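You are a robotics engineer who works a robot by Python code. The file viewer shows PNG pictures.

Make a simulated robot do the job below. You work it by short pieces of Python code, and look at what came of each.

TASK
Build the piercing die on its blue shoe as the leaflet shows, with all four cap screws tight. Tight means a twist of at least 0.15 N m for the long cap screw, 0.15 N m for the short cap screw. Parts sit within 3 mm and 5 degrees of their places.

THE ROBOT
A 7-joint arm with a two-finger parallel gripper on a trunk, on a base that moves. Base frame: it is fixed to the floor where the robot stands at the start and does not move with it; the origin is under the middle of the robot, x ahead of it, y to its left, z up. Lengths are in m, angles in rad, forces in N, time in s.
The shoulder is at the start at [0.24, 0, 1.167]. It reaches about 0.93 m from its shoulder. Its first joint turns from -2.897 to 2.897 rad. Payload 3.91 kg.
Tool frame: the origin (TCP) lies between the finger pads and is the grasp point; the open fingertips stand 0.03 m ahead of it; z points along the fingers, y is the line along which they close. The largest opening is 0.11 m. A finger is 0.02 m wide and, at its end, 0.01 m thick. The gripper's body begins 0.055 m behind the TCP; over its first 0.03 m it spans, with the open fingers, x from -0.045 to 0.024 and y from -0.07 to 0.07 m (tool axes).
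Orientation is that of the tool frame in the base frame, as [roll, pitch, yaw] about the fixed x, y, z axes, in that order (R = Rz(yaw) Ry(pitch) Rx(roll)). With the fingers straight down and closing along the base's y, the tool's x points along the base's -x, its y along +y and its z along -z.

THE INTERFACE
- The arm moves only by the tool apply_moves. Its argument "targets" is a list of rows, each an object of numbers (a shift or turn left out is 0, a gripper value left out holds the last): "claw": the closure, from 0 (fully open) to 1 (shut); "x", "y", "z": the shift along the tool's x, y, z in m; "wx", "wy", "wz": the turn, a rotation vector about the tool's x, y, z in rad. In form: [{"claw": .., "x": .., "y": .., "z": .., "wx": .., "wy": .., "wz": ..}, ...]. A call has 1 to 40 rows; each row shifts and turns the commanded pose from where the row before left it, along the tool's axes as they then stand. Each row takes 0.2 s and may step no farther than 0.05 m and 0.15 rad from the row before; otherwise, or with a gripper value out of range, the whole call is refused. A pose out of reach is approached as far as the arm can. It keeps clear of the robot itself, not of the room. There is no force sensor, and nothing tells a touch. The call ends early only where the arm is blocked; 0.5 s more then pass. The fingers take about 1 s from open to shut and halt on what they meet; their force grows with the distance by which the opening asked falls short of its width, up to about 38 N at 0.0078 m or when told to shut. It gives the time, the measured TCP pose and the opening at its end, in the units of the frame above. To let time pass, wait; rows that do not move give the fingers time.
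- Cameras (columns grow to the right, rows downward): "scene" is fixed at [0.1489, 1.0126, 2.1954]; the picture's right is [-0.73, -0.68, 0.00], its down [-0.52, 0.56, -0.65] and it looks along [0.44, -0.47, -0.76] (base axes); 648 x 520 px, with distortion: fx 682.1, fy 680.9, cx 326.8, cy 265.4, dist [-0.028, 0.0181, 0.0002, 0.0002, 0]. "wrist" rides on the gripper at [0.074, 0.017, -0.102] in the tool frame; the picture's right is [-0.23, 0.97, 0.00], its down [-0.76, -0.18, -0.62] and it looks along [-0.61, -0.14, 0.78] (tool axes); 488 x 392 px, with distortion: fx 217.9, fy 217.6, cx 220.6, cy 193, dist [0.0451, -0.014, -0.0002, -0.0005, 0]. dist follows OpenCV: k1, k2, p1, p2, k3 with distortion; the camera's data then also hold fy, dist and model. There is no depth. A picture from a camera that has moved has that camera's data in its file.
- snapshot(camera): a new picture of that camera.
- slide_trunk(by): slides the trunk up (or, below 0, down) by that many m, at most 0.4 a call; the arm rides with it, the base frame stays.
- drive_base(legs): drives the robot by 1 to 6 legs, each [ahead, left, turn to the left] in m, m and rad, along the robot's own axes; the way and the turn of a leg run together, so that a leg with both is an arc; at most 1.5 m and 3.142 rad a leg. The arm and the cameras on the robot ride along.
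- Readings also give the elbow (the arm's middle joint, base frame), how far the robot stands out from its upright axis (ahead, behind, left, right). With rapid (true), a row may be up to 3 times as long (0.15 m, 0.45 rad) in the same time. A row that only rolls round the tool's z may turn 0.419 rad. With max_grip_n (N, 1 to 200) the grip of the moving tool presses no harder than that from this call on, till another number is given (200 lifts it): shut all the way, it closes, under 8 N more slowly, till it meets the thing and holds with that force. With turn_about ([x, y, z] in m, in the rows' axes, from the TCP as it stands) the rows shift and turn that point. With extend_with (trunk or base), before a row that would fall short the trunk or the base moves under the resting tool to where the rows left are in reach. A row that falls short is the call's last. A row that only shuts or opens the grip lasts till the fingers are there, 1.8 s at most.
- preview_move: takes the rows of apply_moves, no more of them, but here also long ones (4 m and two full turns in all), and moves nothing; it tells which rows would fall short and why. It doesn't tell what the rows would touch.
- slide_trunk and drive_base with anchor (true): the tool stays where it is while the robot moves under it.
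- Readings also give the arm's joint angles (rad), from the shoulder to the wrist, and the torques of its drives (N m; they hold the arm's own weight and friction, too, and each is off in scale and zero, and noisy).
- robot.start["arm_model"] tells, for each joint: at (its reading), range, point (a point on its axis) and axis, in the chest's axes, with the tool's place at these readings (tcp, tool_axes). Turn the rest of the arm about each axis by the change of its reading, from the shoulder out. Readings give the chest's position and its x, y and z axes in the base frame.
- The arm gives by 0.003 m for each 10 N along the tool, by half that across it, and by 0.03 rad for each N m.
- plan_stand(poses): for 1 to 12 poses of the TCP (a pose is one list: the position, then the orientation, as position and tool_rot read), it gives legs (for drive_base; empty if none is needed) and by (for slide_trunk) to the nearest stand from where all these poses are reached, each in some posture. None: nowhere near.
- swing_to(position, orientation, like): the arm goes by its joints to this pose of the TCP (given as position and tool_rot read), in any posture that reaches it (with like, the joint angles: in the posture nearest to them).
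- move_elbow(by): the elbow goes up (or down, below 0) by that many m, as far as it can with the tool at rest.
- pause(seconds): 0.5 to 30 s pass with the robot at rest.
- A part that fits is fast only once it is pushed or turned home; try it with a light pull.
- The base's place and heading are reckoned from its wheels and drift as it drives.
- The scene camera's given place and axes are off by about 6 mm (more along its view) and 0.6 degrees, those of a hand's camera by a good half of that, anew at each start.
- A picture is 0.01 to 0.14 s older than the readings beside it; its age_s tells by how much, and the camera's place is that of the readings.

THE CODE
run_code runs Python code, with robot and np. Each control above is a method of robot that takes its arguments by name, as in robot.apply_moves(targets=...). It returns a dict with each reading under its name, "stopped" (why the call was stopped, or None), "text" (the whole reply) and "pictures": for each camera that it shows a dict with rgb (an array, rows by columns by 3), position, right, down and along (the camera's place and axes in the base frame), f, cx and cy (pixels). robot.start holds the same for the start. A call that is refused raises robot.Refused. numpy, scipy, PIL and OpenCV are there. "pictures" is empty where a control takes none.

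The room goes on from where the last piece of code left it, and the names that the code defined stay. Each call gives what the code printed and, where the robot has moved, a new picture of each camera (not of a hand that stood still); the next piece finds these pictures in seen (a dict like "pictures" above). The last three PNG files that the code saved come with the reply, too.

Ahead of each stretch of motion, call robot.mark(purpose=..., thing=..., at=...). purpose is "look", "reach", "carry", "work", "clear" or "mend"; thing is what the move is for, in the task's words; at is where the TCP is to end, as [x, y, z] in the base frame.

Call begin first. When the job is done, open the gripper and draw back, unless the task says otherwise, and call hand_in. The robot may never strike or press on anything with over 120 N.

Request:
begin()

```text
The code runs in /workdir/runs/start0.
clock: 0.0
position: [0.3628, -0.3987, 1.1715]
tool_rot: [-3.141, 0.0, 3.141]
gripper_width: 0.1097
joint angles: [0.337, 1.656, 1.059, 1.936, -1.854, -2.011, -2.358]
joint torques: [-0.09, 9.5, -4.99, -2.28, 0.04, -0.16, 0.27]
elbow: [0.5662, -0.1456, 1.2129]
trunk travel left (down, up): [-0.682, 0.001]
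robot x, y, heading: [-0.0009, 0.0025, 0.002]
stands out: [0.637, 0.34, 0.34, 0.468]
chest position: [0.1403, -0.0001, 1.1675]
chest axes: [[1.0, 0.0, 0.0], [0.0, 1.0, 0.0], [0.0, 0.0, 1.0]]
at 0 s; pictures: scene, wrist
```

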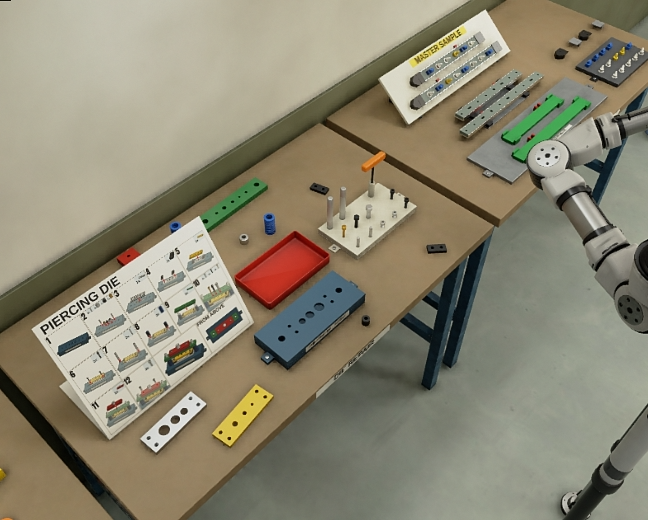

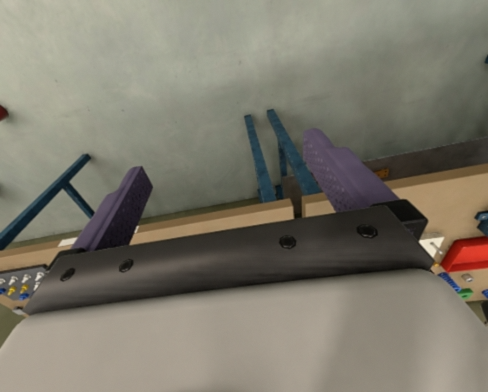

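```python
import pprint, cv2
from PIL import Image
s=robot.start
pprint.pprint({k:v for k,v in s.items() if k!='pictures'})
for k,p in s['pictures'].items():
    print(k,{a:b for a,b in p.items() if a!='rgb'})
im=s['pictures']['scene']['rgb']
Image.fromarray(im[200:460,20:270]).resize((1250,1300),Image.LANCZOS).save('a.png')
Image.fromarray(im[130:400,180:480]).resize((1500,1350),Image.LANCZOS).save('b.png')
print([x for x in dir(robot) if not x.startswith('_')])
```

```text
{'arm_model': {'at': [0.33702,
                      1.65579,
                      1.05959,
                      1.9354,
                      -1.85441,
                      -2.0101,
                      -2.35829],
               'axis': [[0.0, 0.0, -1.0],
                        [-0.3307, -0.9437, 0.0],
                        [0.9403, -0.3295, 0.085],
                        [-0.0919, -0.4862, -0.869],
                        [-0.6414, -0.6387, 0.4252],
                        [-0.7056, 0.7086, 0.0001],
                        [0.0, 0.0001, -1.0]],
               'point': [[0.1, 0.0, 0.1],
                         [0.1, 0.0, 0.0],
                         [0.2016, -0.0356, 0.0092],
                         [0.427, -0.1472, 0.0478],
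                         [0.3799, -0.2418, 0.1057],
                         [0.2229, -0.3981, 0.2098],
                         [0.2229, -0.3981, 0.1398]],
               'range': [[-2.86234, 2.86234],
                         [-1.15192, 2.16421],
                         [-2.56563, 2.56563],
                         [0.03491, 2.56563],
                         [-2.86234, 2.86234],
                         [-2.00713, 2.00713],
                         [-3.00197, 3.00197]],
               'slides': [False, False, False, False, False, False, False],
               'tcp': [0.2229, -0.3981, 0.0048],
               'tool_axes': [[-1.0, 0.0, 0.0],
                             [0.0, 1.0, 0.0001],
                             [0.0, 0.0001, -1.0]]},
 'chest axes': [[1.0, 0.0, 0.0], [0.0, 1.0, 0.0], [0.0, 0.0, 1.0]],
 'chest position': [0.1403, -0.0001, 1.1675],
 'clock': 0.0,
 'elbow': [0.5662, -0.1456, 1.2129],
 'gripper_width': 0.1097,
 'joint angles': [0.337, 1.656, 1.059, 1.936, -1.854, -2.011, -2.358],
 'joint torques': [-0.09, 9.5, -4.99, -2.28, 0.04, -0.16, 0.27],
 'position': [0.3628, -0.3987, 1.1715],
 'robot x, y, heading': [-0.0009, 0.0025, 0.002],
 'stands out': [0.637, 0.34, 0.34, 0.468],
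 'stopped': None,
 'text': 'clock: 0.0\n'
         'position: [0.3628, -0.3987, 1.1715]\n'
         'tool_rot: [-3.141, 0.0, 3.141]\n'
         'gripper_width: 0.1097\n'
         'joint angles: [0.337, 1.656, 1.059, 1.936, -1.854, -2.011, -2.358]\n'
         'joint torques: [-0.09, 9.5, -4.99, -2.28, 0.04, -0.16, 0.27]\n'
         'elbow: [0.5662, -0.1456, 1.2129]\n'
         'trunk travel left (down, up): [-0.682, 0.001]\n'
         'robot x, y, heading: [-0.0009, 0.0025, 0.002]\n'
         'stands out: [0.637, 0.34, 0.34, 0.468]\n'
         'chest position: [0.1403, -0.0001, 1.1675]\n'
         'chest axes: [[1.0, 0.0, 0.0], [0.0, 1.0, 0.0], [0.0, 0.0, 1.0]]',
 'tool_rot': [-3.141, 0.0, 3.141],
 'trunk travel left (down, up)': [-0.682, 0.001]}
scene {'position': array([0.1489, 1.0126, 2.1954]), 'right': array([-0.7319, -0.6815,  0.    ]), 'down': array([-0.5203,  0.5587, -0.6459]), 'along': array([ 0.4401, -0.4727, -0.7635]), 'f': 682.1, 'cx': 326.8, 'cy': 265.4, 'fy': 680.9, 'dist': array([-0.028 ,  0.0181,  0.0002,  0.0002,  0.    ]), 'model': 'radial', 'age_s': 0.114}
wrist {'position': array([ 0.2882, -0.3799,  1.2738]), 'right': array([ 0.2266,  0.9739, -0.001 ]), 'down': array([ 0.7626, -0.1768,  0.6223]), 'along': array([ 0.6059, -0.1417, -0.7828]), 'f': 217.9, 'cx': 220.6, 'cy': 193.0, 'fy': 217.6, 'dist': array([ 0.0451, -0.014 , -0.0002, -0.0005,  0.    ]), 'model': 'radial', 'age_s': 0.105}
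['Refused', 'start']
at 0 s; pictures: a.png, b.png
```

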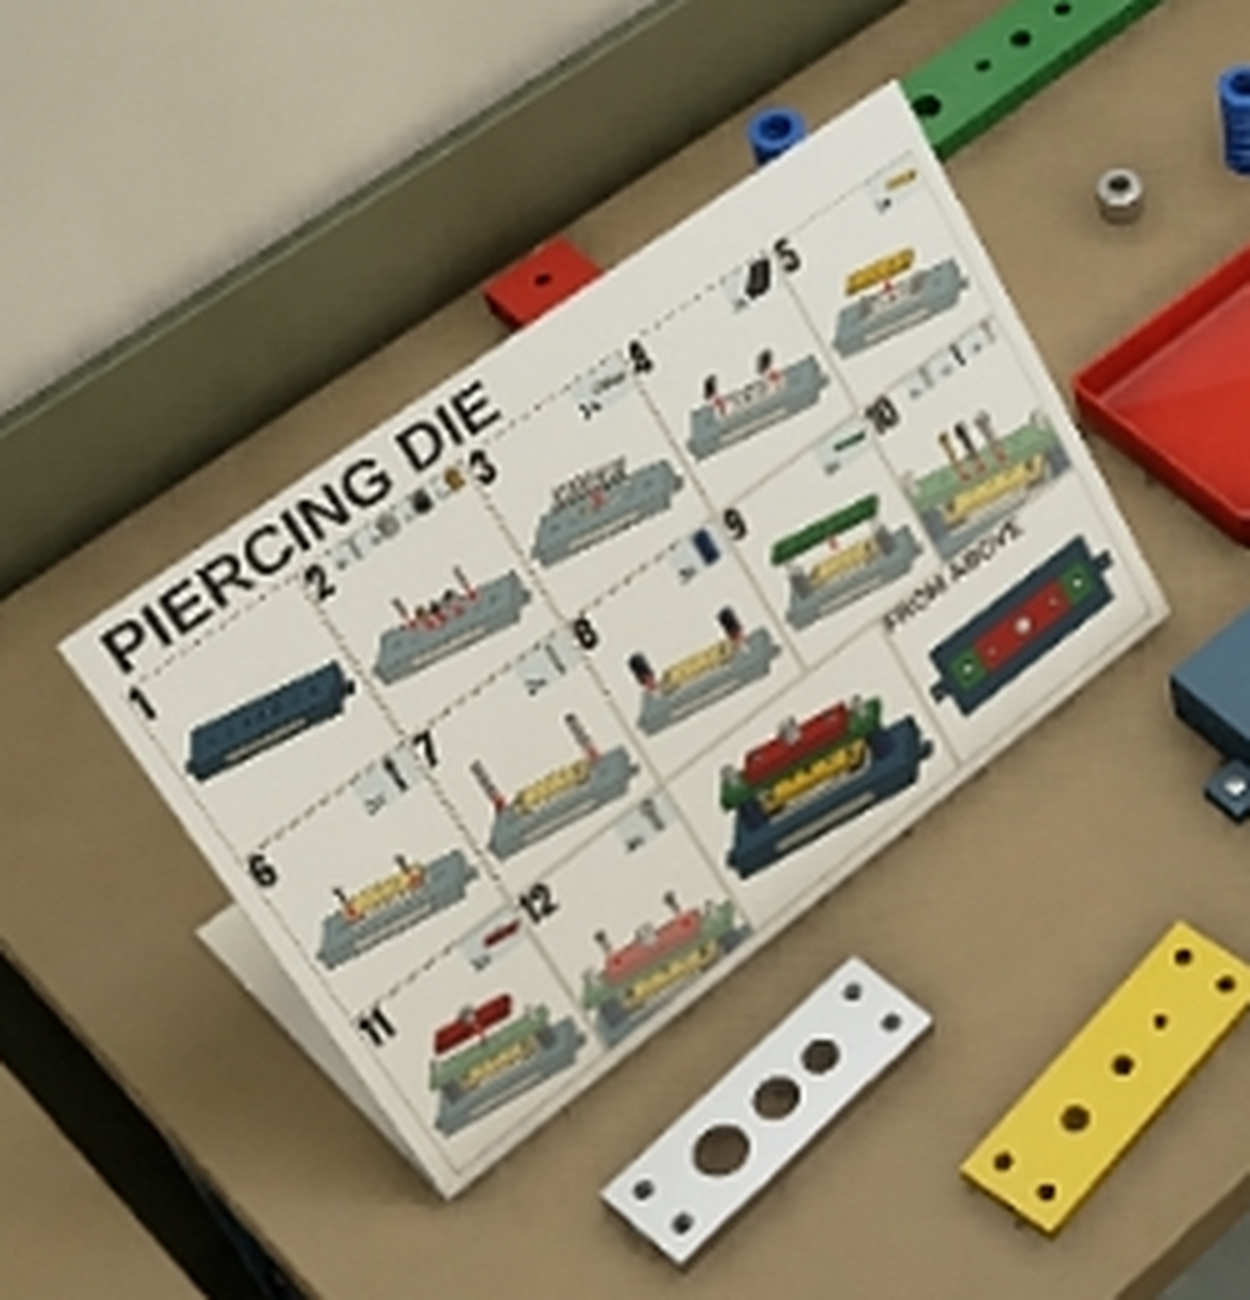

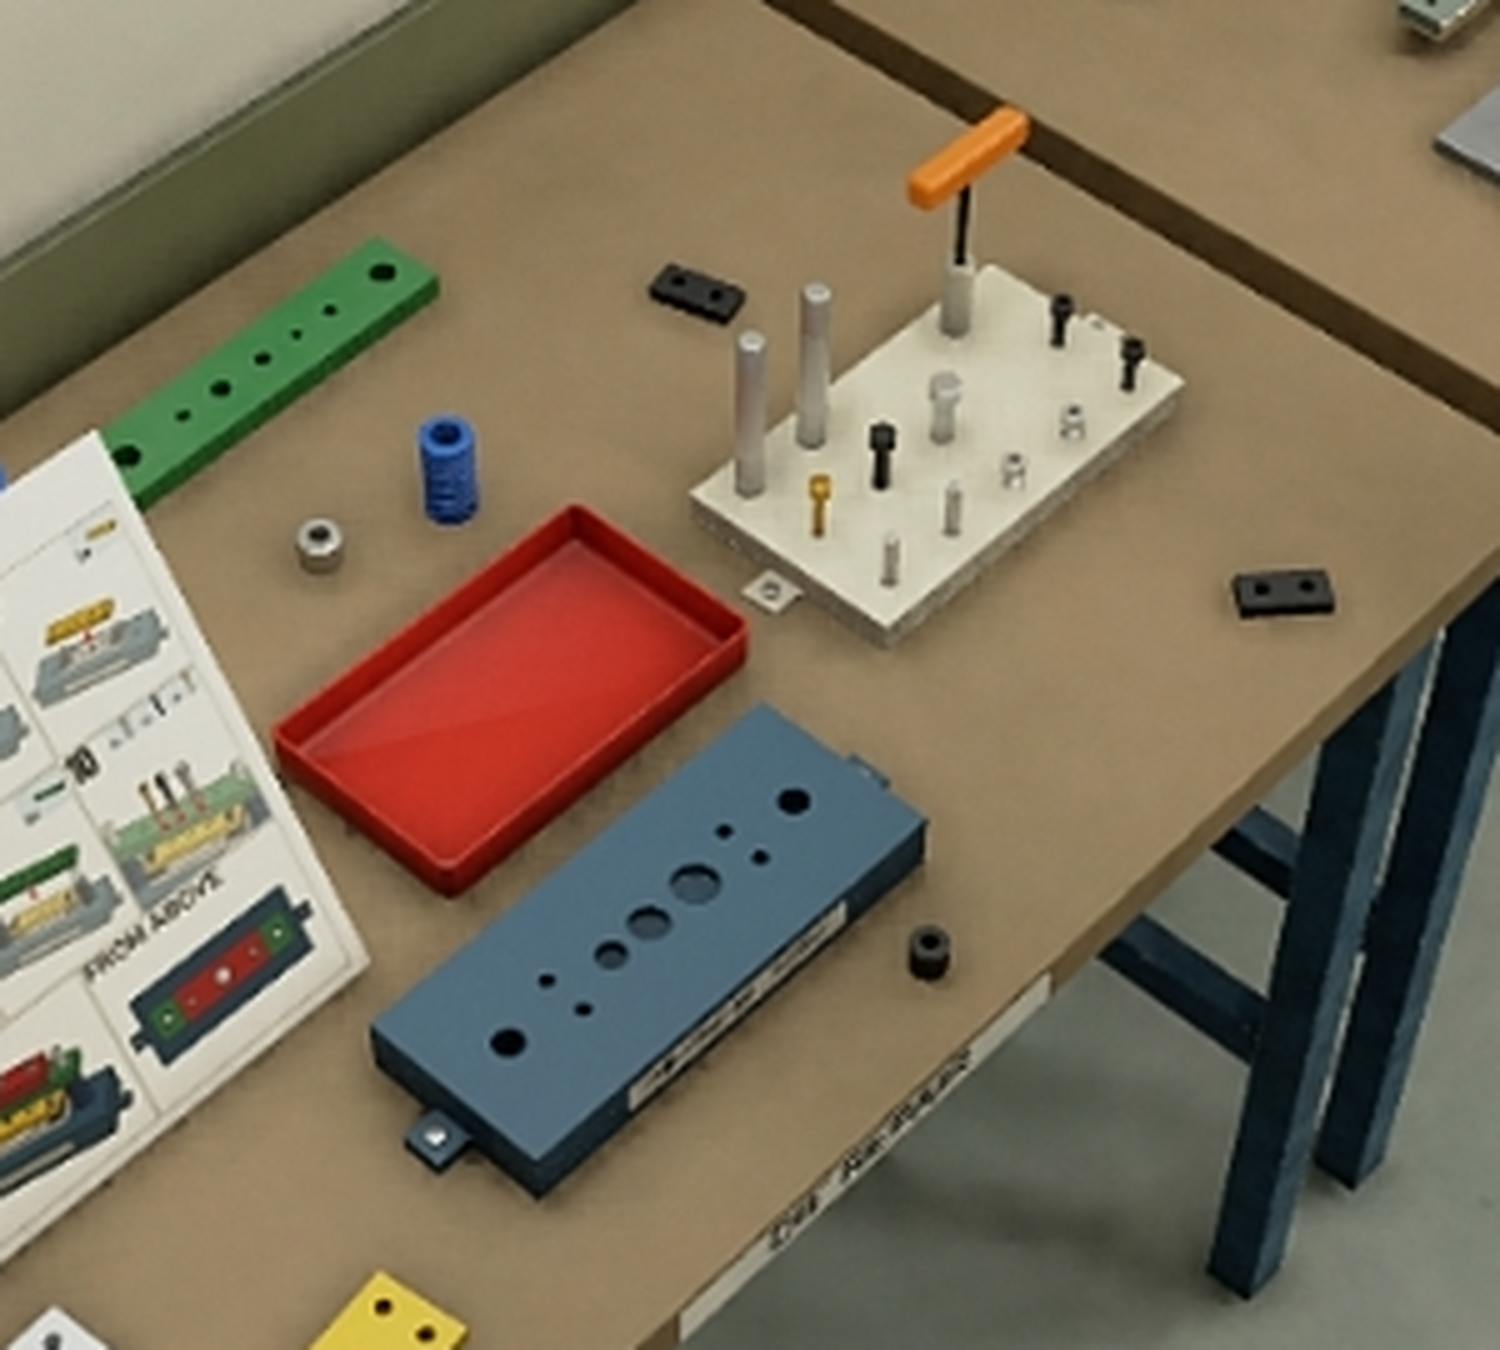

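```python
from scipy.spatial.transform import Rotation as Rot
from scipy.optimize import least_squares
np.set_printoptions(precision=4,suppress=True,linewidth=160)
def camK(p): return np.array([[p['f'],0,p['cx']],[0,p['fy'],p['cy']],[0,0,1.]])
def camR(p):
    M=np.array([p['right'],p['down'],p['along']],float).T
    U,_,Vt=np.linalg.svd(M); return U@Vt
def ray(p,uv):
    uv=np.array(uv,float).reshape(-1,1,2)
    n=cv2.undistortPointsIter(uv,camK(p),np.array(p['dist'],float),None,None,(3,100,1e-10)).reshape(-1,2)
    d=np.c_[n,np.ones(len(n))]@camR(p).T
    return d/np.linalg.norm(d,axis=1,keepdims=True)
def onz(p,uv,z):
    d=ray(p,uv); o=np.array(p['position'])
    r=o+d*((z-o[2])/d[:,2])[:,None]
    return r[0] if len(r)==1 else r
def proj(p,X):
    X=np.array(X,float).reshape(-1,3)
    c=(X-np.array(p['position']))@camR(p)
    uv,_=cv2.projectPoints(c,np.zeros(3),np.zeros(3),camK(p),np.array(p['dist'],float))
    uv=uv.reshape(-1,2)
    return uv[0] if len(uv)==1 else uv
def tri(obs):
    A=np.zeros((3,3));b=np.zeros(3)
    for p,uv in obs:
        d=ray(p,uv)[0];M=np.eye(3)-np.outer(d,d);A+=M;b+=M@np.array(p['position'])
    X=np.linalg.solve(A,b)
    return X,[proj(p,X)-np.array(uv) for p,uv in obs]
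def crop(p,x0,y0,x1,y1,k,name,grid=None,gamma=1.0,pts=None):
    im=p['rgb'] if isinstance(p,dict) else p
    im=np.asarray(im)
    c=im[y0:y1,x0:x1]
    if gamma!=1: c=(255*(c/255.)**gamma).astype(np.uint8)
    c=cv2.resize(c,None,fx=k,fy=k,interpolation=cv2.INTER_CUBIC).copy()
    if grid:
        for x in range((x0//grid+1)*grid,x1,grid):
            X=int((x-x0+0.5)*k); cv2.line(c,(X,0),(X,10),(255,255,0),1); cv2.putText(c,str(x),(X-12,22),0,0.4,(255,255,0),1)
        for y in range((y0//grid+1)*grid,y1,grid):
            Y=int((y-y0+0.5)*k); cv2.line(c,(0,Y),(10,Y),(255,255,0),1); cv2.putText(c,str(y),(12,Y+4),0,0.4,(255,255,0),1)
    if pts is not None:
        for u,v in np.array(pts).reshape(-1,2):
            cv2.circle(c,(int(round((u-x0+0.5)*k)),int(round((v-y0+0.5)*k))),1,(255,0,255),-1)
    Image.fromarray(c).save(name)
S0=s['pictures']['scene'];W0=s['pictures']['wrist']
crop(W0,380,170,488,340,8,'a.png',10)
crop(S0,380,200,520,400,6,'b.png',10)
print(onz(S0,(429,389),0), onz(S0,(452,367),0))
for z in (0.7,0.75,0.8,0.85,0.9): print(z,onz(S0,(494,227),z),onz(S0,(180,520),z))
```

```text
[ 0.7365 -0.1672  0.    ] [ 0.7306 -0.3008  0.    ]
0.7 [ 0.7451 -0.3689  0.7   ] [0.7479 0.8409 0.7   ]
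0.75 [ 0.7252 -0.3227  0.75  ] [0.7278 0.8467 0.75  ]
0.8 [ 0.7052 -0.2765  0.8   ] [0.7078 0.8524 0.8   ]
0.85 [ 0.6853 -0.2303  0.85  ] [0.6878 0.8582 0.85  ]
0.9 [ 0.6654 -0.1841  0.9   ] [0.6678 0.8639 0.9   ]
at 0 s; pictures: a.png, b.png
```

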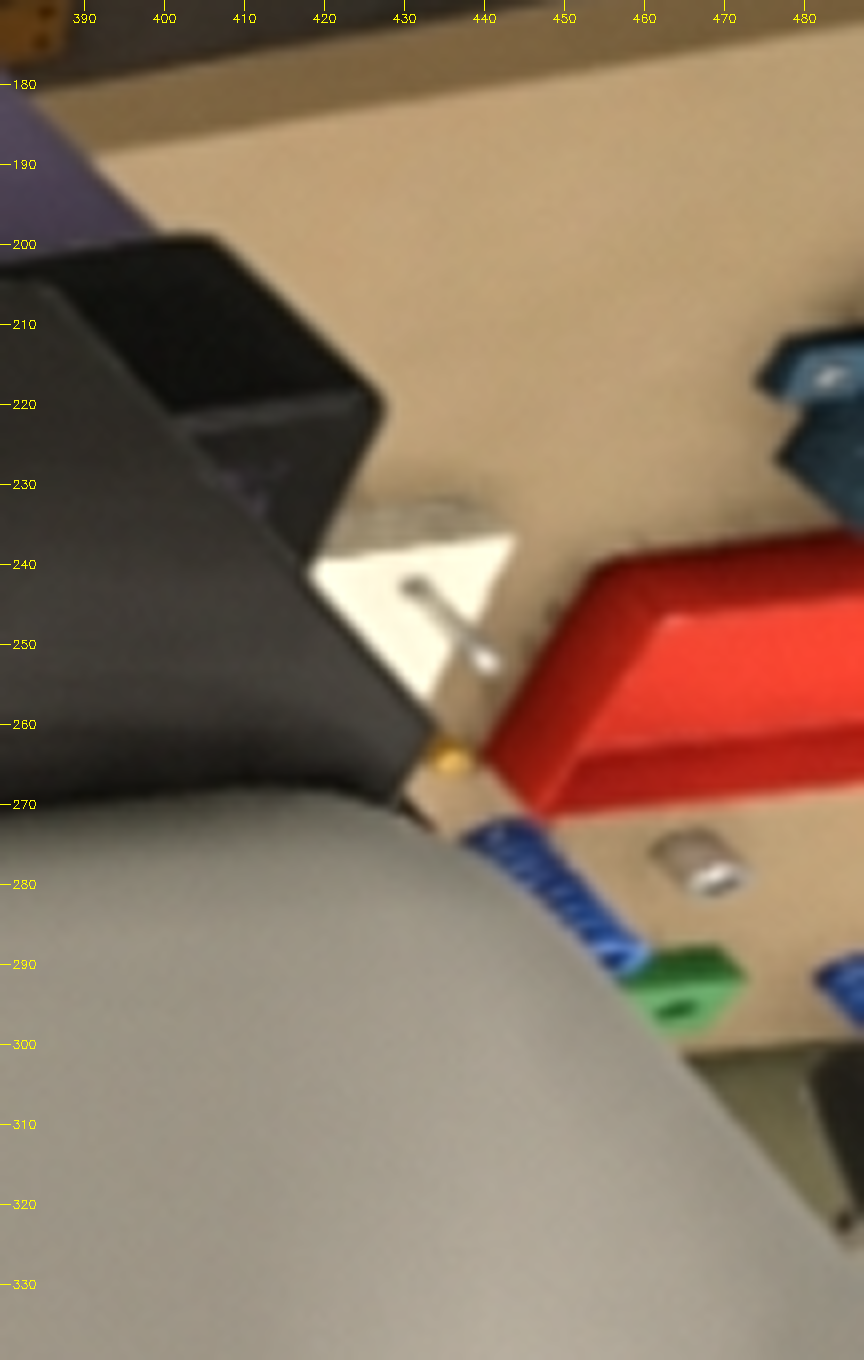

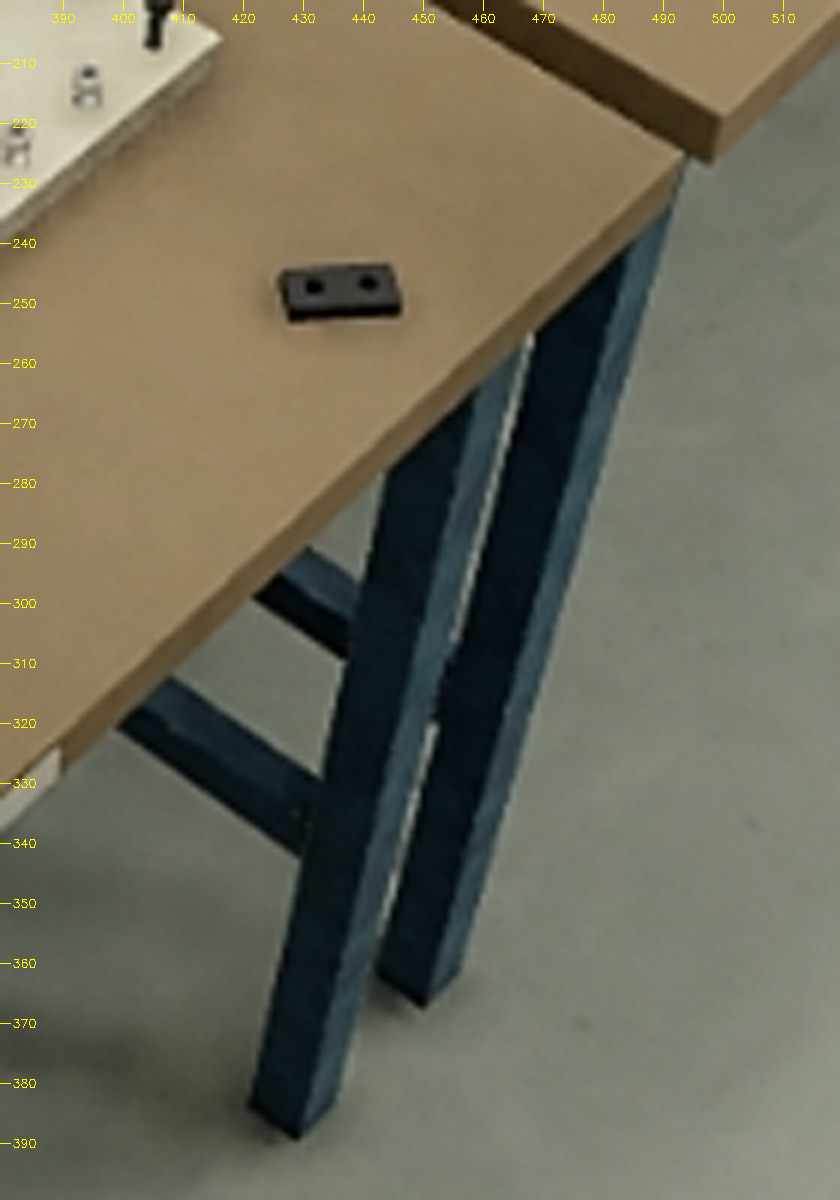

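```python
def bb(x,y): return (180+x/5-0.5,130+y/5-0.5)
print(tri([(S0,bb(886,624)),(W0,(443.7,236.7))]))
print(tri([(S0,bb(890,582)),(W0,(431,243))]))
print(tri([(S0,bb(319,537)),(W0,(469,279.5))]))
print(tri([(S0,bb(382,272)),(W0,(464,295.7))]))
print(tri([(S0,bb(820,485)),(W0,(436,264.5))]))
print(tri([(S0,bb(447,435)),(W0,(458,289))]))
```

```text
(array([0.8873, 0.1069, 0.8658]), [array([-0.2965, -1.0267]), array([ 0.1672, -1.0007])])
(array([0.9066, 0.0823, 0.8661]), [array([-0.4204, -1.6038]), array([ 0.2516, -1.5326])])
(array([1.1461, 0.2667, 0.866 ]), [array([-0.0975, -0.4969]), array([ 0.0502, -0.4063])])
(array([1.1569, 0.1929, 0.9478]), [array([ 2.4369, 14.1091]), array([-0.4897, 12.4227])])
(array([0.9553, 0.0835, 0.9045]), [array([-0.2521, -1.2328]), array([ 0.1698, -1.1714])])
(array([1.1189, 0.1948, 0.9063]), [array([0.0093, 0.0565]), array([-0.0055,  0.0485])])
at 0 s; pictures: none, as the robot has not moved
```

```python
def ortho(p,x0,x1,y0,y1,z,res,name=None,grid=0.05,gamma=1.0):
    # up = +x, left = +y
    xs=np.arange(x1,x0,-res);ys=np.arange(y1,y0,-res)
    X,Y=np.meshgrid(xs,ys,indexing='ij')
    P=np.c_[X.ravel(),Y.ravel(),np.full(X.size,z)]
    c=(P-np.array(p['position']))@camR(p)
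    xn=c[:,0]/c[:,2];yn=c[:,1]/c[:,2];k1,k2,p1,p2,k3=p['dist'];r2=xn*xn+yn*yn
    f=1+k1*r2+k2*r2*r2
    u=p['f']*(xn*f+2*p1*xn*yn+p2*(r2+2*xn*xn))+p['cx'];v=p['fy']*(yn*f+p1*(r2+2*yn*yn)+2*p2*xn*yn)+p['cy']
    bad=(c[:,2]<=0)|(r2>3.0);u[bad]=-100
    out=cv2.remap(np.asarray(p['rgb']),u.reshape(X.shape).astype(np.float32),v.reshape(X.shape).astype(np.float32),cv2.INTER_CUBIC)
    if gamma!=1: out=(255*(out/255.)**gamma).astype(np.uint8)
    out=out.copy()
    if grid:
        for x in np.arange(np.ceil(x0/grid)*grid,x1,grid):
            r=int(round((x1-x)/res));cv2.line(out,(0,r),(12,r),(255,255,0),1);cv2.putText(out,'%.3f'%x,(14,r+4),0,0.4,(255,255,0),1)
            for y in np.arange(np.ceil(y0/grid)*grid,y1,grid):
                cv2.circle(out,(int(round((y1-y)/res)),r),1,(255,255,0),-1)
        for y in np.arange(np.ceil(y0/grid)*grid,y1,grid):
            q=int(round((y1-y)/res));cv2.line(out,(q,0),(q,12),(255,255,0),1);cv2.putText(out,'%.3f'%y,(q-18,24),0,0.4,(255,255,0),1)
    if name: Image.fromarray(out).save(name)
    return out
ortho(S0,0.62,1.4,-0.28,0.92,0.855,0.0007,'a.png')
src=np.float32([[20+58/5,200+647/5],[20+897/5,200+80/5],[20+1169/5,200+612/5],[20+450/5,200+1197/5]])-0.5
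H=cv2.getPerspectiveTransform(src,np.float32([[0,0],[1600,0],[1600,1100],[0,1100]]))
Image.fromarray(cv2.warpPerspective(S0['rgb'],H,(1600,1100),flags=cv2.INTER_LANCZOS4)).save('b.png')
print(onz(S0,src[2],0.85),onz(S0,src[3],0.85),onz(S0,(20+197/5,200+933/5),0.85))
for z in (1.0,1.05,1.1,1.15): print(onz(S0,src[0],z),onz(S0,src[1],z))
```

```text
[0.9324 0.4316 0.85  ] [0.9329 0.8508 0.85  ] [1.1215 0.8529 0.85  ]
[1.1793 0.8336 1.    ] [1.1767 0.3686 1.    ]
[1.1362 0.841  1.05  ] [1.1338 0.3956 1.05  ]
[1.0931 0.8485 1.1   ] [1.0908 0.4225 1.1   ]
[1.05  0.856 1.15 ] [1.0478 0.4494 1.15  ]
at 0 s; pictures: a.png, b.png
```

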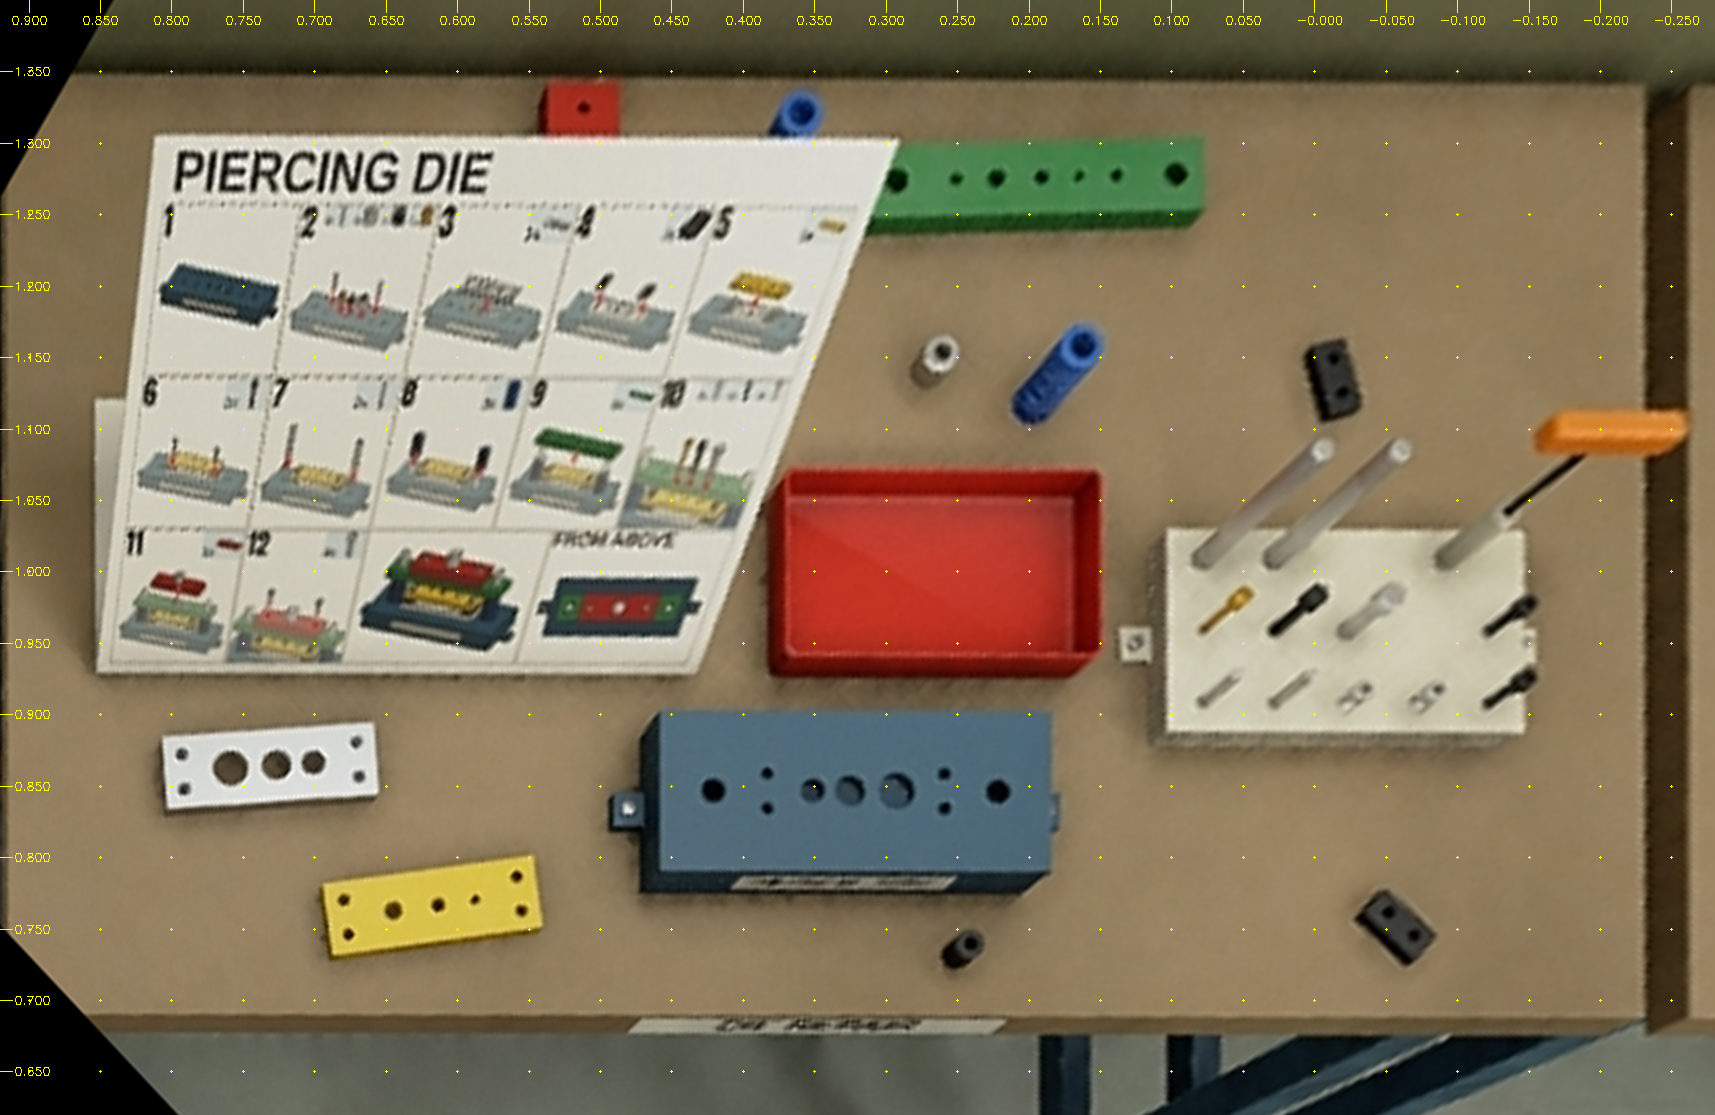

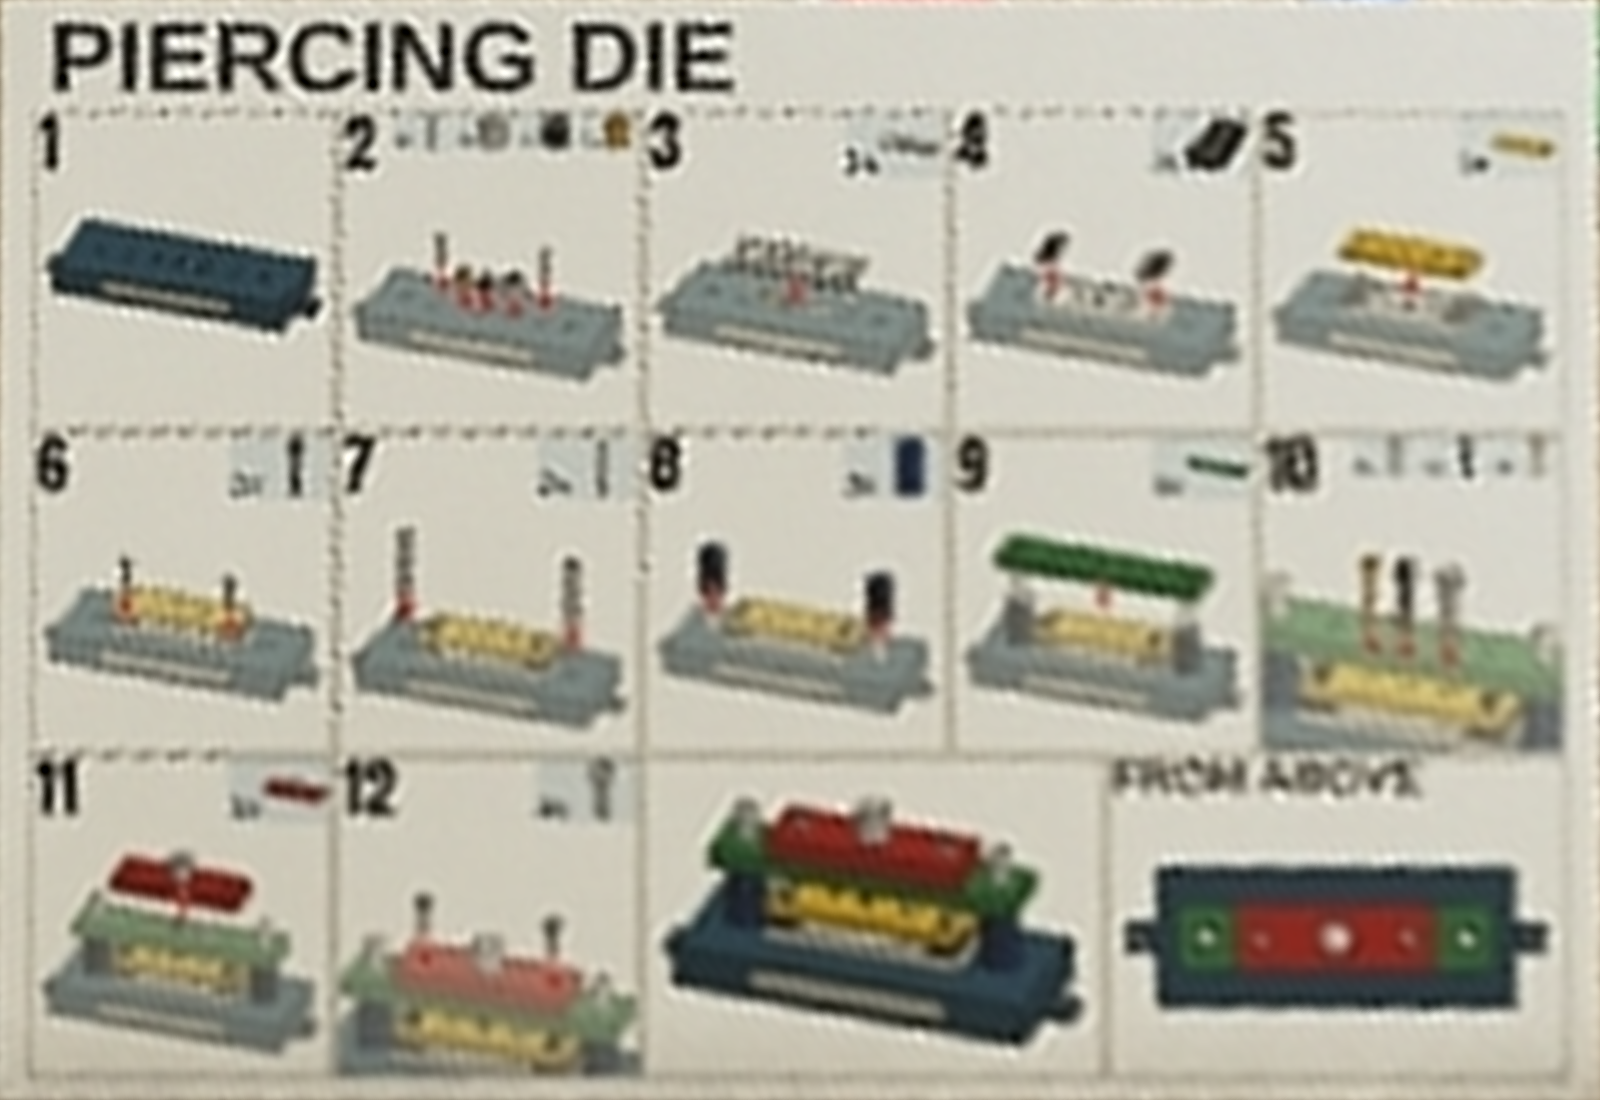

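```python
am=s['arm_model']
AX=np.array(am['axis'],float);AX/=np.linalg.norm(AX,axis=1,keepdims=True);PT=np.array(am['point'],float);Q0=np.array(am['at']);RNG=np.array(am['range'])
T0=np.eye(4);T0[:3,:3]=np.array(am['tool_axes']).T;T0[:3,3]=am['tcp']
def rotm(a,t):
    K=np.array([[0,-a[2],a[1]],[a[2],0,-a[0]],[-a[1],a[0],0]]);return np.eye(3)+np.sin(t)*K+(1-np.cos(t))*K@K
def fk(q,full=False):
    T=np.eye(4);pts=[];axs=[]
    for i in range(7):
        pts.append(T[:3,:3]@PT[i]+T[:3,3]);axs.append(T[:3,:3]@AX[i])
        E=np.eye(4);E[:3,:3]=rotm(AX[i],q[i]-Q0[i]);E[:3,3]=PT[i]-E[:3,:3]@PT[i];T=T@E
    T=T@T0
    return (T,np.array(pts),np.array(axs)) if full else T
T,p_,a_=fk(np.zeros(7),True);print(T,p_,a_,sep='\n')
T,p_,a_=fk(np.array([0,np.pi/2,0,1.0,0,0,0]),True);print(T,p_,a_,sep='\n')
print(onz(S0,(570,503),0.05),onz(S0,(600,480),0.3))
crop(S0,500,90,648,520,3,'a.png',20)
def Rdown(yaw): # yaw = direction of tool x (camera side) in base
    return Rot.from_euler('xyz',[np.pi,0,yaw]).as_matrix()
def pose6(p,R): return [float(v) for v in p]+[float(v) for v in Rot.from_matrix(R).as_euler('xyz')]
P=[pose6(p,Rdown(np.pi/2)) for p in [(0.83,0.33,0.92),(0.86,0.73,0.89),(1.25,0.52,0.89),(1.26,0.2,0.89),(1.0,-0.09,1.0),(0.73,0.25,0.89),(0.75,-0.06,0.89)]]
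print(robot.plan_stand(poses=P))
```

```text
[[-1.      0.0001  0.0001  0.1002]
 [ 0.0001  1.      0.     -0.0001]
 [-0.0001  0.     -1.     -0.9251]
 [ 0.      0.      0.      1.    ]]
[[ 0.1     0.      0.1   ]
 [ 0.1     0.      0.    ]
 [ 0.1     0.     -0.108 ]
 [ 0.1353 -0.     -0.36  ]
 [ 0.1001 -0.     -0.4753]
 [ 0.1002 -0.0001 -0.7201]
 [ 0.1002 -0.0001 -0.7901]]
[[ 0.      0.     -1.    ]
 [-0.     -1.      0.    ]
 [ 0.0001  0.     -1.    ]
 [-0.     -1.      0.0001]
 [ 0.     -0.     -1.    ]
 [-0.0001 -1.      0.    ]
 [ 0.0001  0.     -1.    ]]
[[ 0.8415  0.      0.5402  0.7949]
 [-0.0001  1.      0.     -0.0001]
 [-0.5402 -0.0001  0.8415  0.4918]
 [ 0.      0.      0.      1.    ]]
[[ 0.1     0.      0.1   ]
 [ 0.1     0.      0.    ]
 [ 0.208  -0.      0.    ]
 [ 0.46   -0.      0.0353]
 [ 0.5519 -0.      0.1133]
 [ 0.6842 -0.0001  0.3193]
 [ 0.722  -0.0001  0.3782]]
[[ 0.      0.     -1.    ]
 [-0.     -1.      0.    ]
 [ 1.     -0.      0.0001]
 [-0.0001 -1.      0.    ]
 [ 0.5403 -0.      0.8415]
 [-0.     -1.      0.    ]
 [ 0.5402  0.      0.8415]]
[ 0.1385 -0.1163  0.05  ] [ 0.1105 -0.1035  0.3   ]
{'stopped': None, 'text': 'legs: None\nby: None', 'legs': None, 'by': None, 'pictures': {}}
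at 0 s; pictures: scene, wrist, a.png
```

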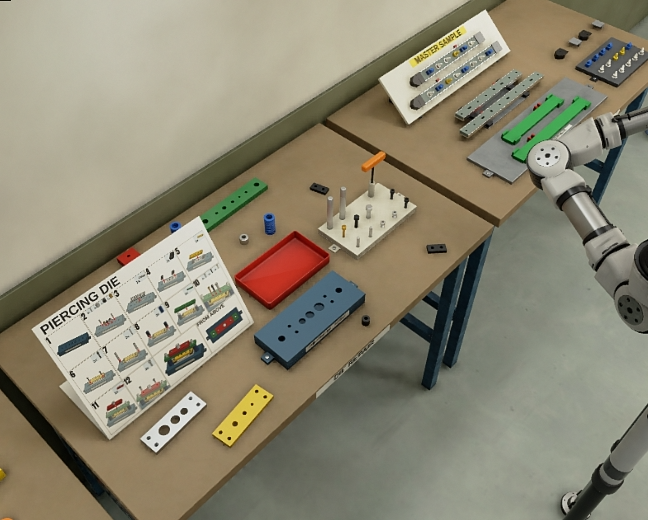

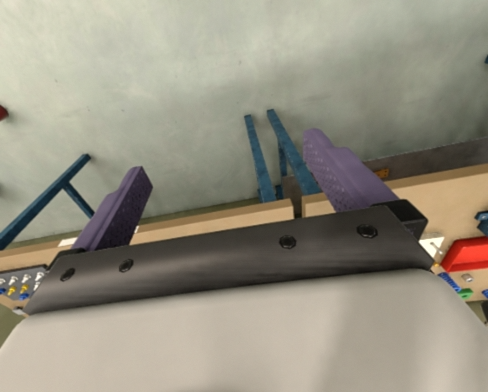

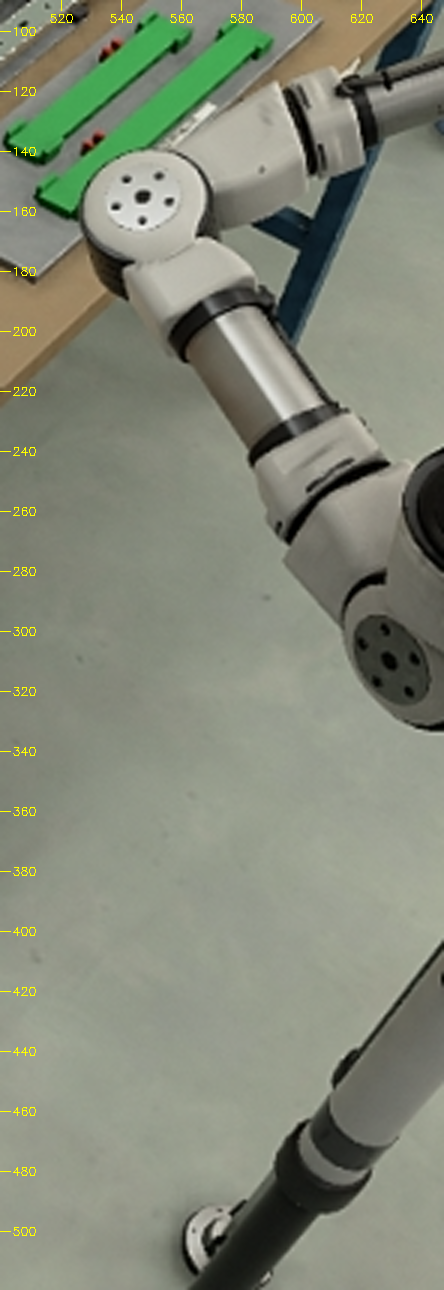

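```python
def ik(p,R,q0,sh,w_el=None,el_z=None):
    ch=np.array([sh[0]-0.1,sh[1],sh[2]])
    def f(q):
        T,pts,_=fk(q,True)
        r=list((T[:3,3]+ch-p)*10)+list(Rot.from_matrix(T[:3,:3]@R.T).as_rotvec())
        if el_z is not None: r.append((pts[3][2]+ch[2]-el_z)*0.05)
        else: r+=list((q-q0)*0.002)
        return np.array(r)
    o=least_squares(f,np.clip(q0,RNG[:,0]+1e-3,RNG[:,1]-1e-3),bounds=(RNG[:,0],RNG[:,1]))
    T,pts,_=fk(o.x,True)
    return o.x,np.linalg.norm(o.fun[:6]),pts[3]+ch
sh=(0.48,0.14,1.167)
tests={'dowel':(0.907,0.08,0.91),'shoe':(0.83,0.33,0.92),'shoeRhi':(0.83,0.24,1.1),'shoeLhi':(0.83,0.43,1.1),'white':(0.86,0.73,0.885),'yellow':(0.765,0.62,0.885),'blackb':(0.73,0.25,0.885),'silver':(1.14,0.27,0.885),'guide1':(1.13,-0.01,0.885),'guide2':(0.75,-0.06,0.885),'key':(1.0,-0.09,1.0)}
for n,p in tests.items():
    for psi in (90,180,270):
        az=np.arctan2(p[1]-sh[1],p[0]-sh[0])
        q0=np.array([-az-0.8,1.8,1.9,1.9,-1.4,-1.4,np.radians(118-psi)+az])
        q,e,el=ik(np.array(p),Rdown(np.radians(psi)),q0,sh,el_z=1.25)
        print(n,psi,q.round(2),round(e,4),el.round(2))
```

```text
dowel 90 [-0.82  1.83  1.88  2.05 -1.67 -1.18  0.4 ] 0.0 [0.74 0.37 1.25]
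dowel 180 [-0.82  1.83  1.88  2.05 -1.67 -1.18 -1.17] 0.0 [0.74 0.37 1.25]
dowel 270 [-0.82  1.83  1.88  2.05 -1.67 -1.18 -2.74] 0.0 [0.74 0.37 1.25]
shoe 90 [-1.53  1.83  1.84  2.16 -1.65 -1.21  0.98] 0.0 [0.53 0.49 1.25]
shoe 180 [-1.53  1.83  1.84  2.16 -1.65 -1.21 -0.59] 0.0 [0.53 0.49 1.25]
shoe 270 [-1.53  1.83  1.84  2.16 -1.65 -1.21 -2.16] 0.0 [0.53 0.49 1.25]
shoeRhi 90 [-1.42  1.77  1.26  2.2  -1.92 -1.69  0.74] 0.0 [0.57 0.48 1.25]
shoeRhi 180 [-1.42  1.77  1.26  2.2  -1.92 -1.69 -0.83] 0.0 [0.57 0.48 1.25]
shoeRhi 270 [-1.42  1.77  1.26  2.2  -1.92 -1.69 -2.4 ] 0.0 [0.57 0.48 1.25]
shoeLhi 90 [-1.67  1.78  1.36  1.9  -1.84 -1.7   1.3 ] 0.0 [0.48 0.49 1.25]
shoeLhi 180 [-1.67  1.78  1.36  1.9  -1.84 -1.7  -0.27] 0.0 [0.48 0.49 1.25]
shoeLhi 270 [-1.67  1.78  1.36  1.9  -1.84 -1.7  -1.84] 0.0 [0.48 0.49 1.25]
white 90 [-1.17  1.73  2.57  0.64 -2.53 -1.2   2.39] 0.0001 [0.64 0.46 1.19]
white 180 [-1.17  1.73  2.57  0.64 -2.53 -1.2   0.82] 0.0001 [0.64 0.46 1.19]
white 270 [-1.17  1.73  2.57  0.64 -2.53 -1.2  -0.75] 0.0001 [0.64 0.46 1.19]
yellow 90 [-1.69  1.85  2.09  1.55 -1.9  -1.08  1.87] 0.0 [0.47 0.49 1.25]
yellow 180 [-1.69  1.85  2.09  1.55 -1.9  -1.08  0.3 ] 0.0 [0.47 0.49 1.25]
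yellow 270 [-1.69  1.85  2.09  1.55 -1.9  -1.08 -1.27] 0.0 [0.47 0.49 1.25]
blackb 90 [-1.57  1.84  1.96  2.53 -1.41 -1.13  0.63] 0.0 [0.51 0.49 1.25]
blackb 180 [-1.57  1.84  1.96  2.53 -1.41 -1.13 -0.94] 0.0 [0.51 0.49 1.25]
blackb 270 [-1.57  1.84  1.96  2.53 -1.41 -1.13 -2.51] 0.0 [0.51 0.49 1.25]
silver 90 [-0.44  1.85  2.57  0.92 -2.5  -1.08  1.5 ] 0.0 [0.81 0.27 1.24]
silver 180 [-0.44  1.85  2.57  0.92 -2.5  -1.08 -0.07] 0.0 [0.81 0.27 1.24]
silver 270 [-0.44  1.85  2.57  0.92 -2.5  -1.08 -1.64] 0.0 [0.81 0.27 1.24]
guide1 90 [-0.03  1.86  2.57  0.96 -2.5  -1.06  1.06] 0.0 [0.83 0.13 1.24]
guide1 180 [-0.03  1.86  2.57  0.96 -2.5  -1.06 -0.51] 0.0 [0.83 0.13 1.24]
guide1 270 [-0.03  1.86  2.57  0.96 -2.5  -1.06 -2.08] 0.0 [0.83 0.13 1.24]
guide2 90 [-0.44  1.84  1.95  2.34 -1.51 -1.12 -0.3 ] 0.0 [0.81 0.26 1.25]
guide2 180 [-0.44  1.84  1.95  2.34 -1.51 -1.12 -1.87] 0.0 [0.81 0.26 1.25]
guide2 270 [-0.26  2.16  2.22  2.25 -2.   -0.7  -3.  ] 0.1931 [0.79 0.19 1.35]
key 90 [-0.33  1.82  1.74  1.52 -1.83 -1.42  0.42] 0.0 [0.82 0.22 1.25]
key 180 [-0.33  1.82  1.74  1.52 -1.83 -1.42 -1.15] 0.0 [0.82 0.22 1.25]
key 270 [-0.33  1.82  1.74  1.52 -1.83 -1.42 -2.72] 0.0 [0.82 0.22 1.25]
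at 0 s; pictures: none, as the robot has not moved
```

```python
import pickle,time
LOG=[]   # wrist views
def RofE(e): return Rot.from_euler('xyz',e).as_matrix()
ST={'p':np.array(s['position']),'R':RofE(s['tool_rot']),'claw':0.0,'stand':0,'last':s}
def note(r,tag=''):
    ST['last']=r
    w=r.get('pictures',{}).get('wrist')
    if w is not None:
        LOG.append(dict(pic=w,p=np.array(r['position']),R=RofE(r['tool_rot']),w=r['gripper_width'],q=np.array(r['joint angles']),tag=tag,stand=ST['stand'],cp=ST['p'].copy(),cR=ST['R'].copy(),scene=r['pictures'].get('scene')))
def show(r):
    p=np.array(r['position']);R=RofE(r['tool_rot'])
    print('t',r['clock'],'pos',p,'err(mm)',((p-ST['p'])*1e3).round(1),'rot err(mrad)',(Rot.from_matrix(R@ST['R'].T).as_rotvec()*1e3).round(1),'w',r['gripper_width'],'stop',r['stopped'])
    print('   q',r['joint angles'],'elbow',r['elbow'],'tq',r['joint torques'],'chest',r['chest position'],'view',len(LOG)-1)
note(s,'start')
robot.mark(purpose='reach',thing='dowel pin',at=[0.907,0.082,0.91])
r=robot.drive_base(legs=[[0.23,0.15,0]])
print(r['text'])
ST['p']=np.array(r['position']);ST['R']=RofE(r['tool_rot']);ST['stand']=1
note(r,'drive')
```

```text
clock: 2.3
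position: [0.593, -0.2507, 1.1712]
tool_rot: [3.139, 0.0, 3.137]
gripper_width: 0.1097
joint angles: [0.337, 1.656, 1.059, 1.936, -1.854, -2.011, -2.358]
joint torques: [-0.5, 9.88, -4.9, -2.29, 0.09, -0.12, 0.19]
elbow: [0.8008, -0.0004, 1.2153]
trunk travel left (down, up): [-0.682, 0.001]
robot x, y, heading: [0.2345, 0.1509, -0.01]
stands out: [0.637, 0.34, 0.34, 0.468]
chest position: [0.3728, 0.1474, 1.1665]
chest axes: [[1.0, -0.0051, -0.0002], [0.0051, 1.0, -0.0001], [0.0002, 0.0001, 1.0]]
at 2 s; pictures: scene, wrist
```

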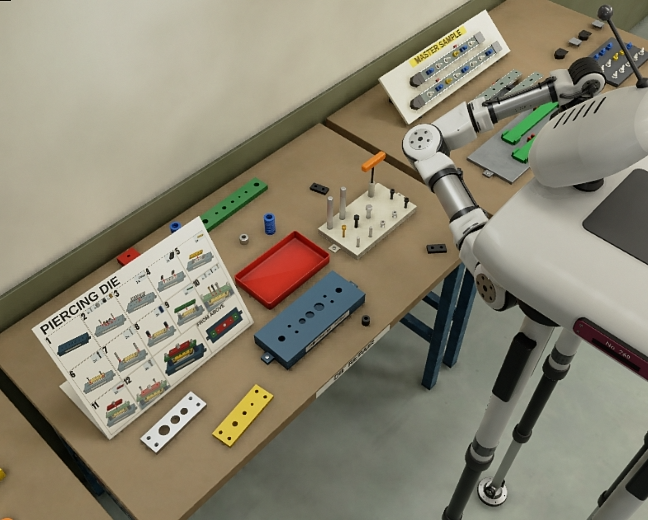

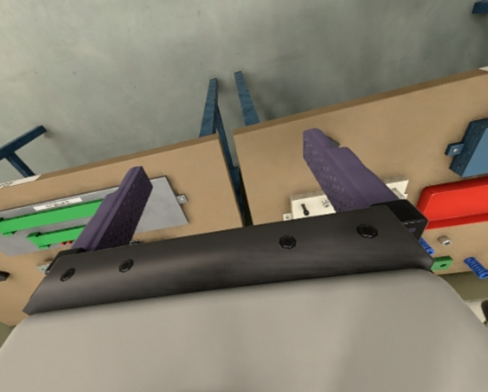

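```python
ims=[robot.snapshot(camera='scene')['pictures']['scene']['rgb'].astype(float) for i in range(8)]
print(np.std(ims,axis=0).mean())
avg=np.mean(ims,axis=0).astype(np.uint8)
H=cv2.getPerspectiveTransform(src,np.float32([[0,0],[4200,0],[4200,2970],[0,2970]]))
big=cv2.warpPerspective(avg,H,(4200,2970),flags=cv2.INTER_CUBIC)
Image.fromarray(np.vstack([big[300:1100,880:2500],big[1200:2000,80:1700]])).save('a.png')
Image.fromarray(big[2050:2900,1700:4150]).resize((1715,595)).save('b.png')
```

```text
0.6901758653024831
at 2 s; pictures: a.png, b.png
```

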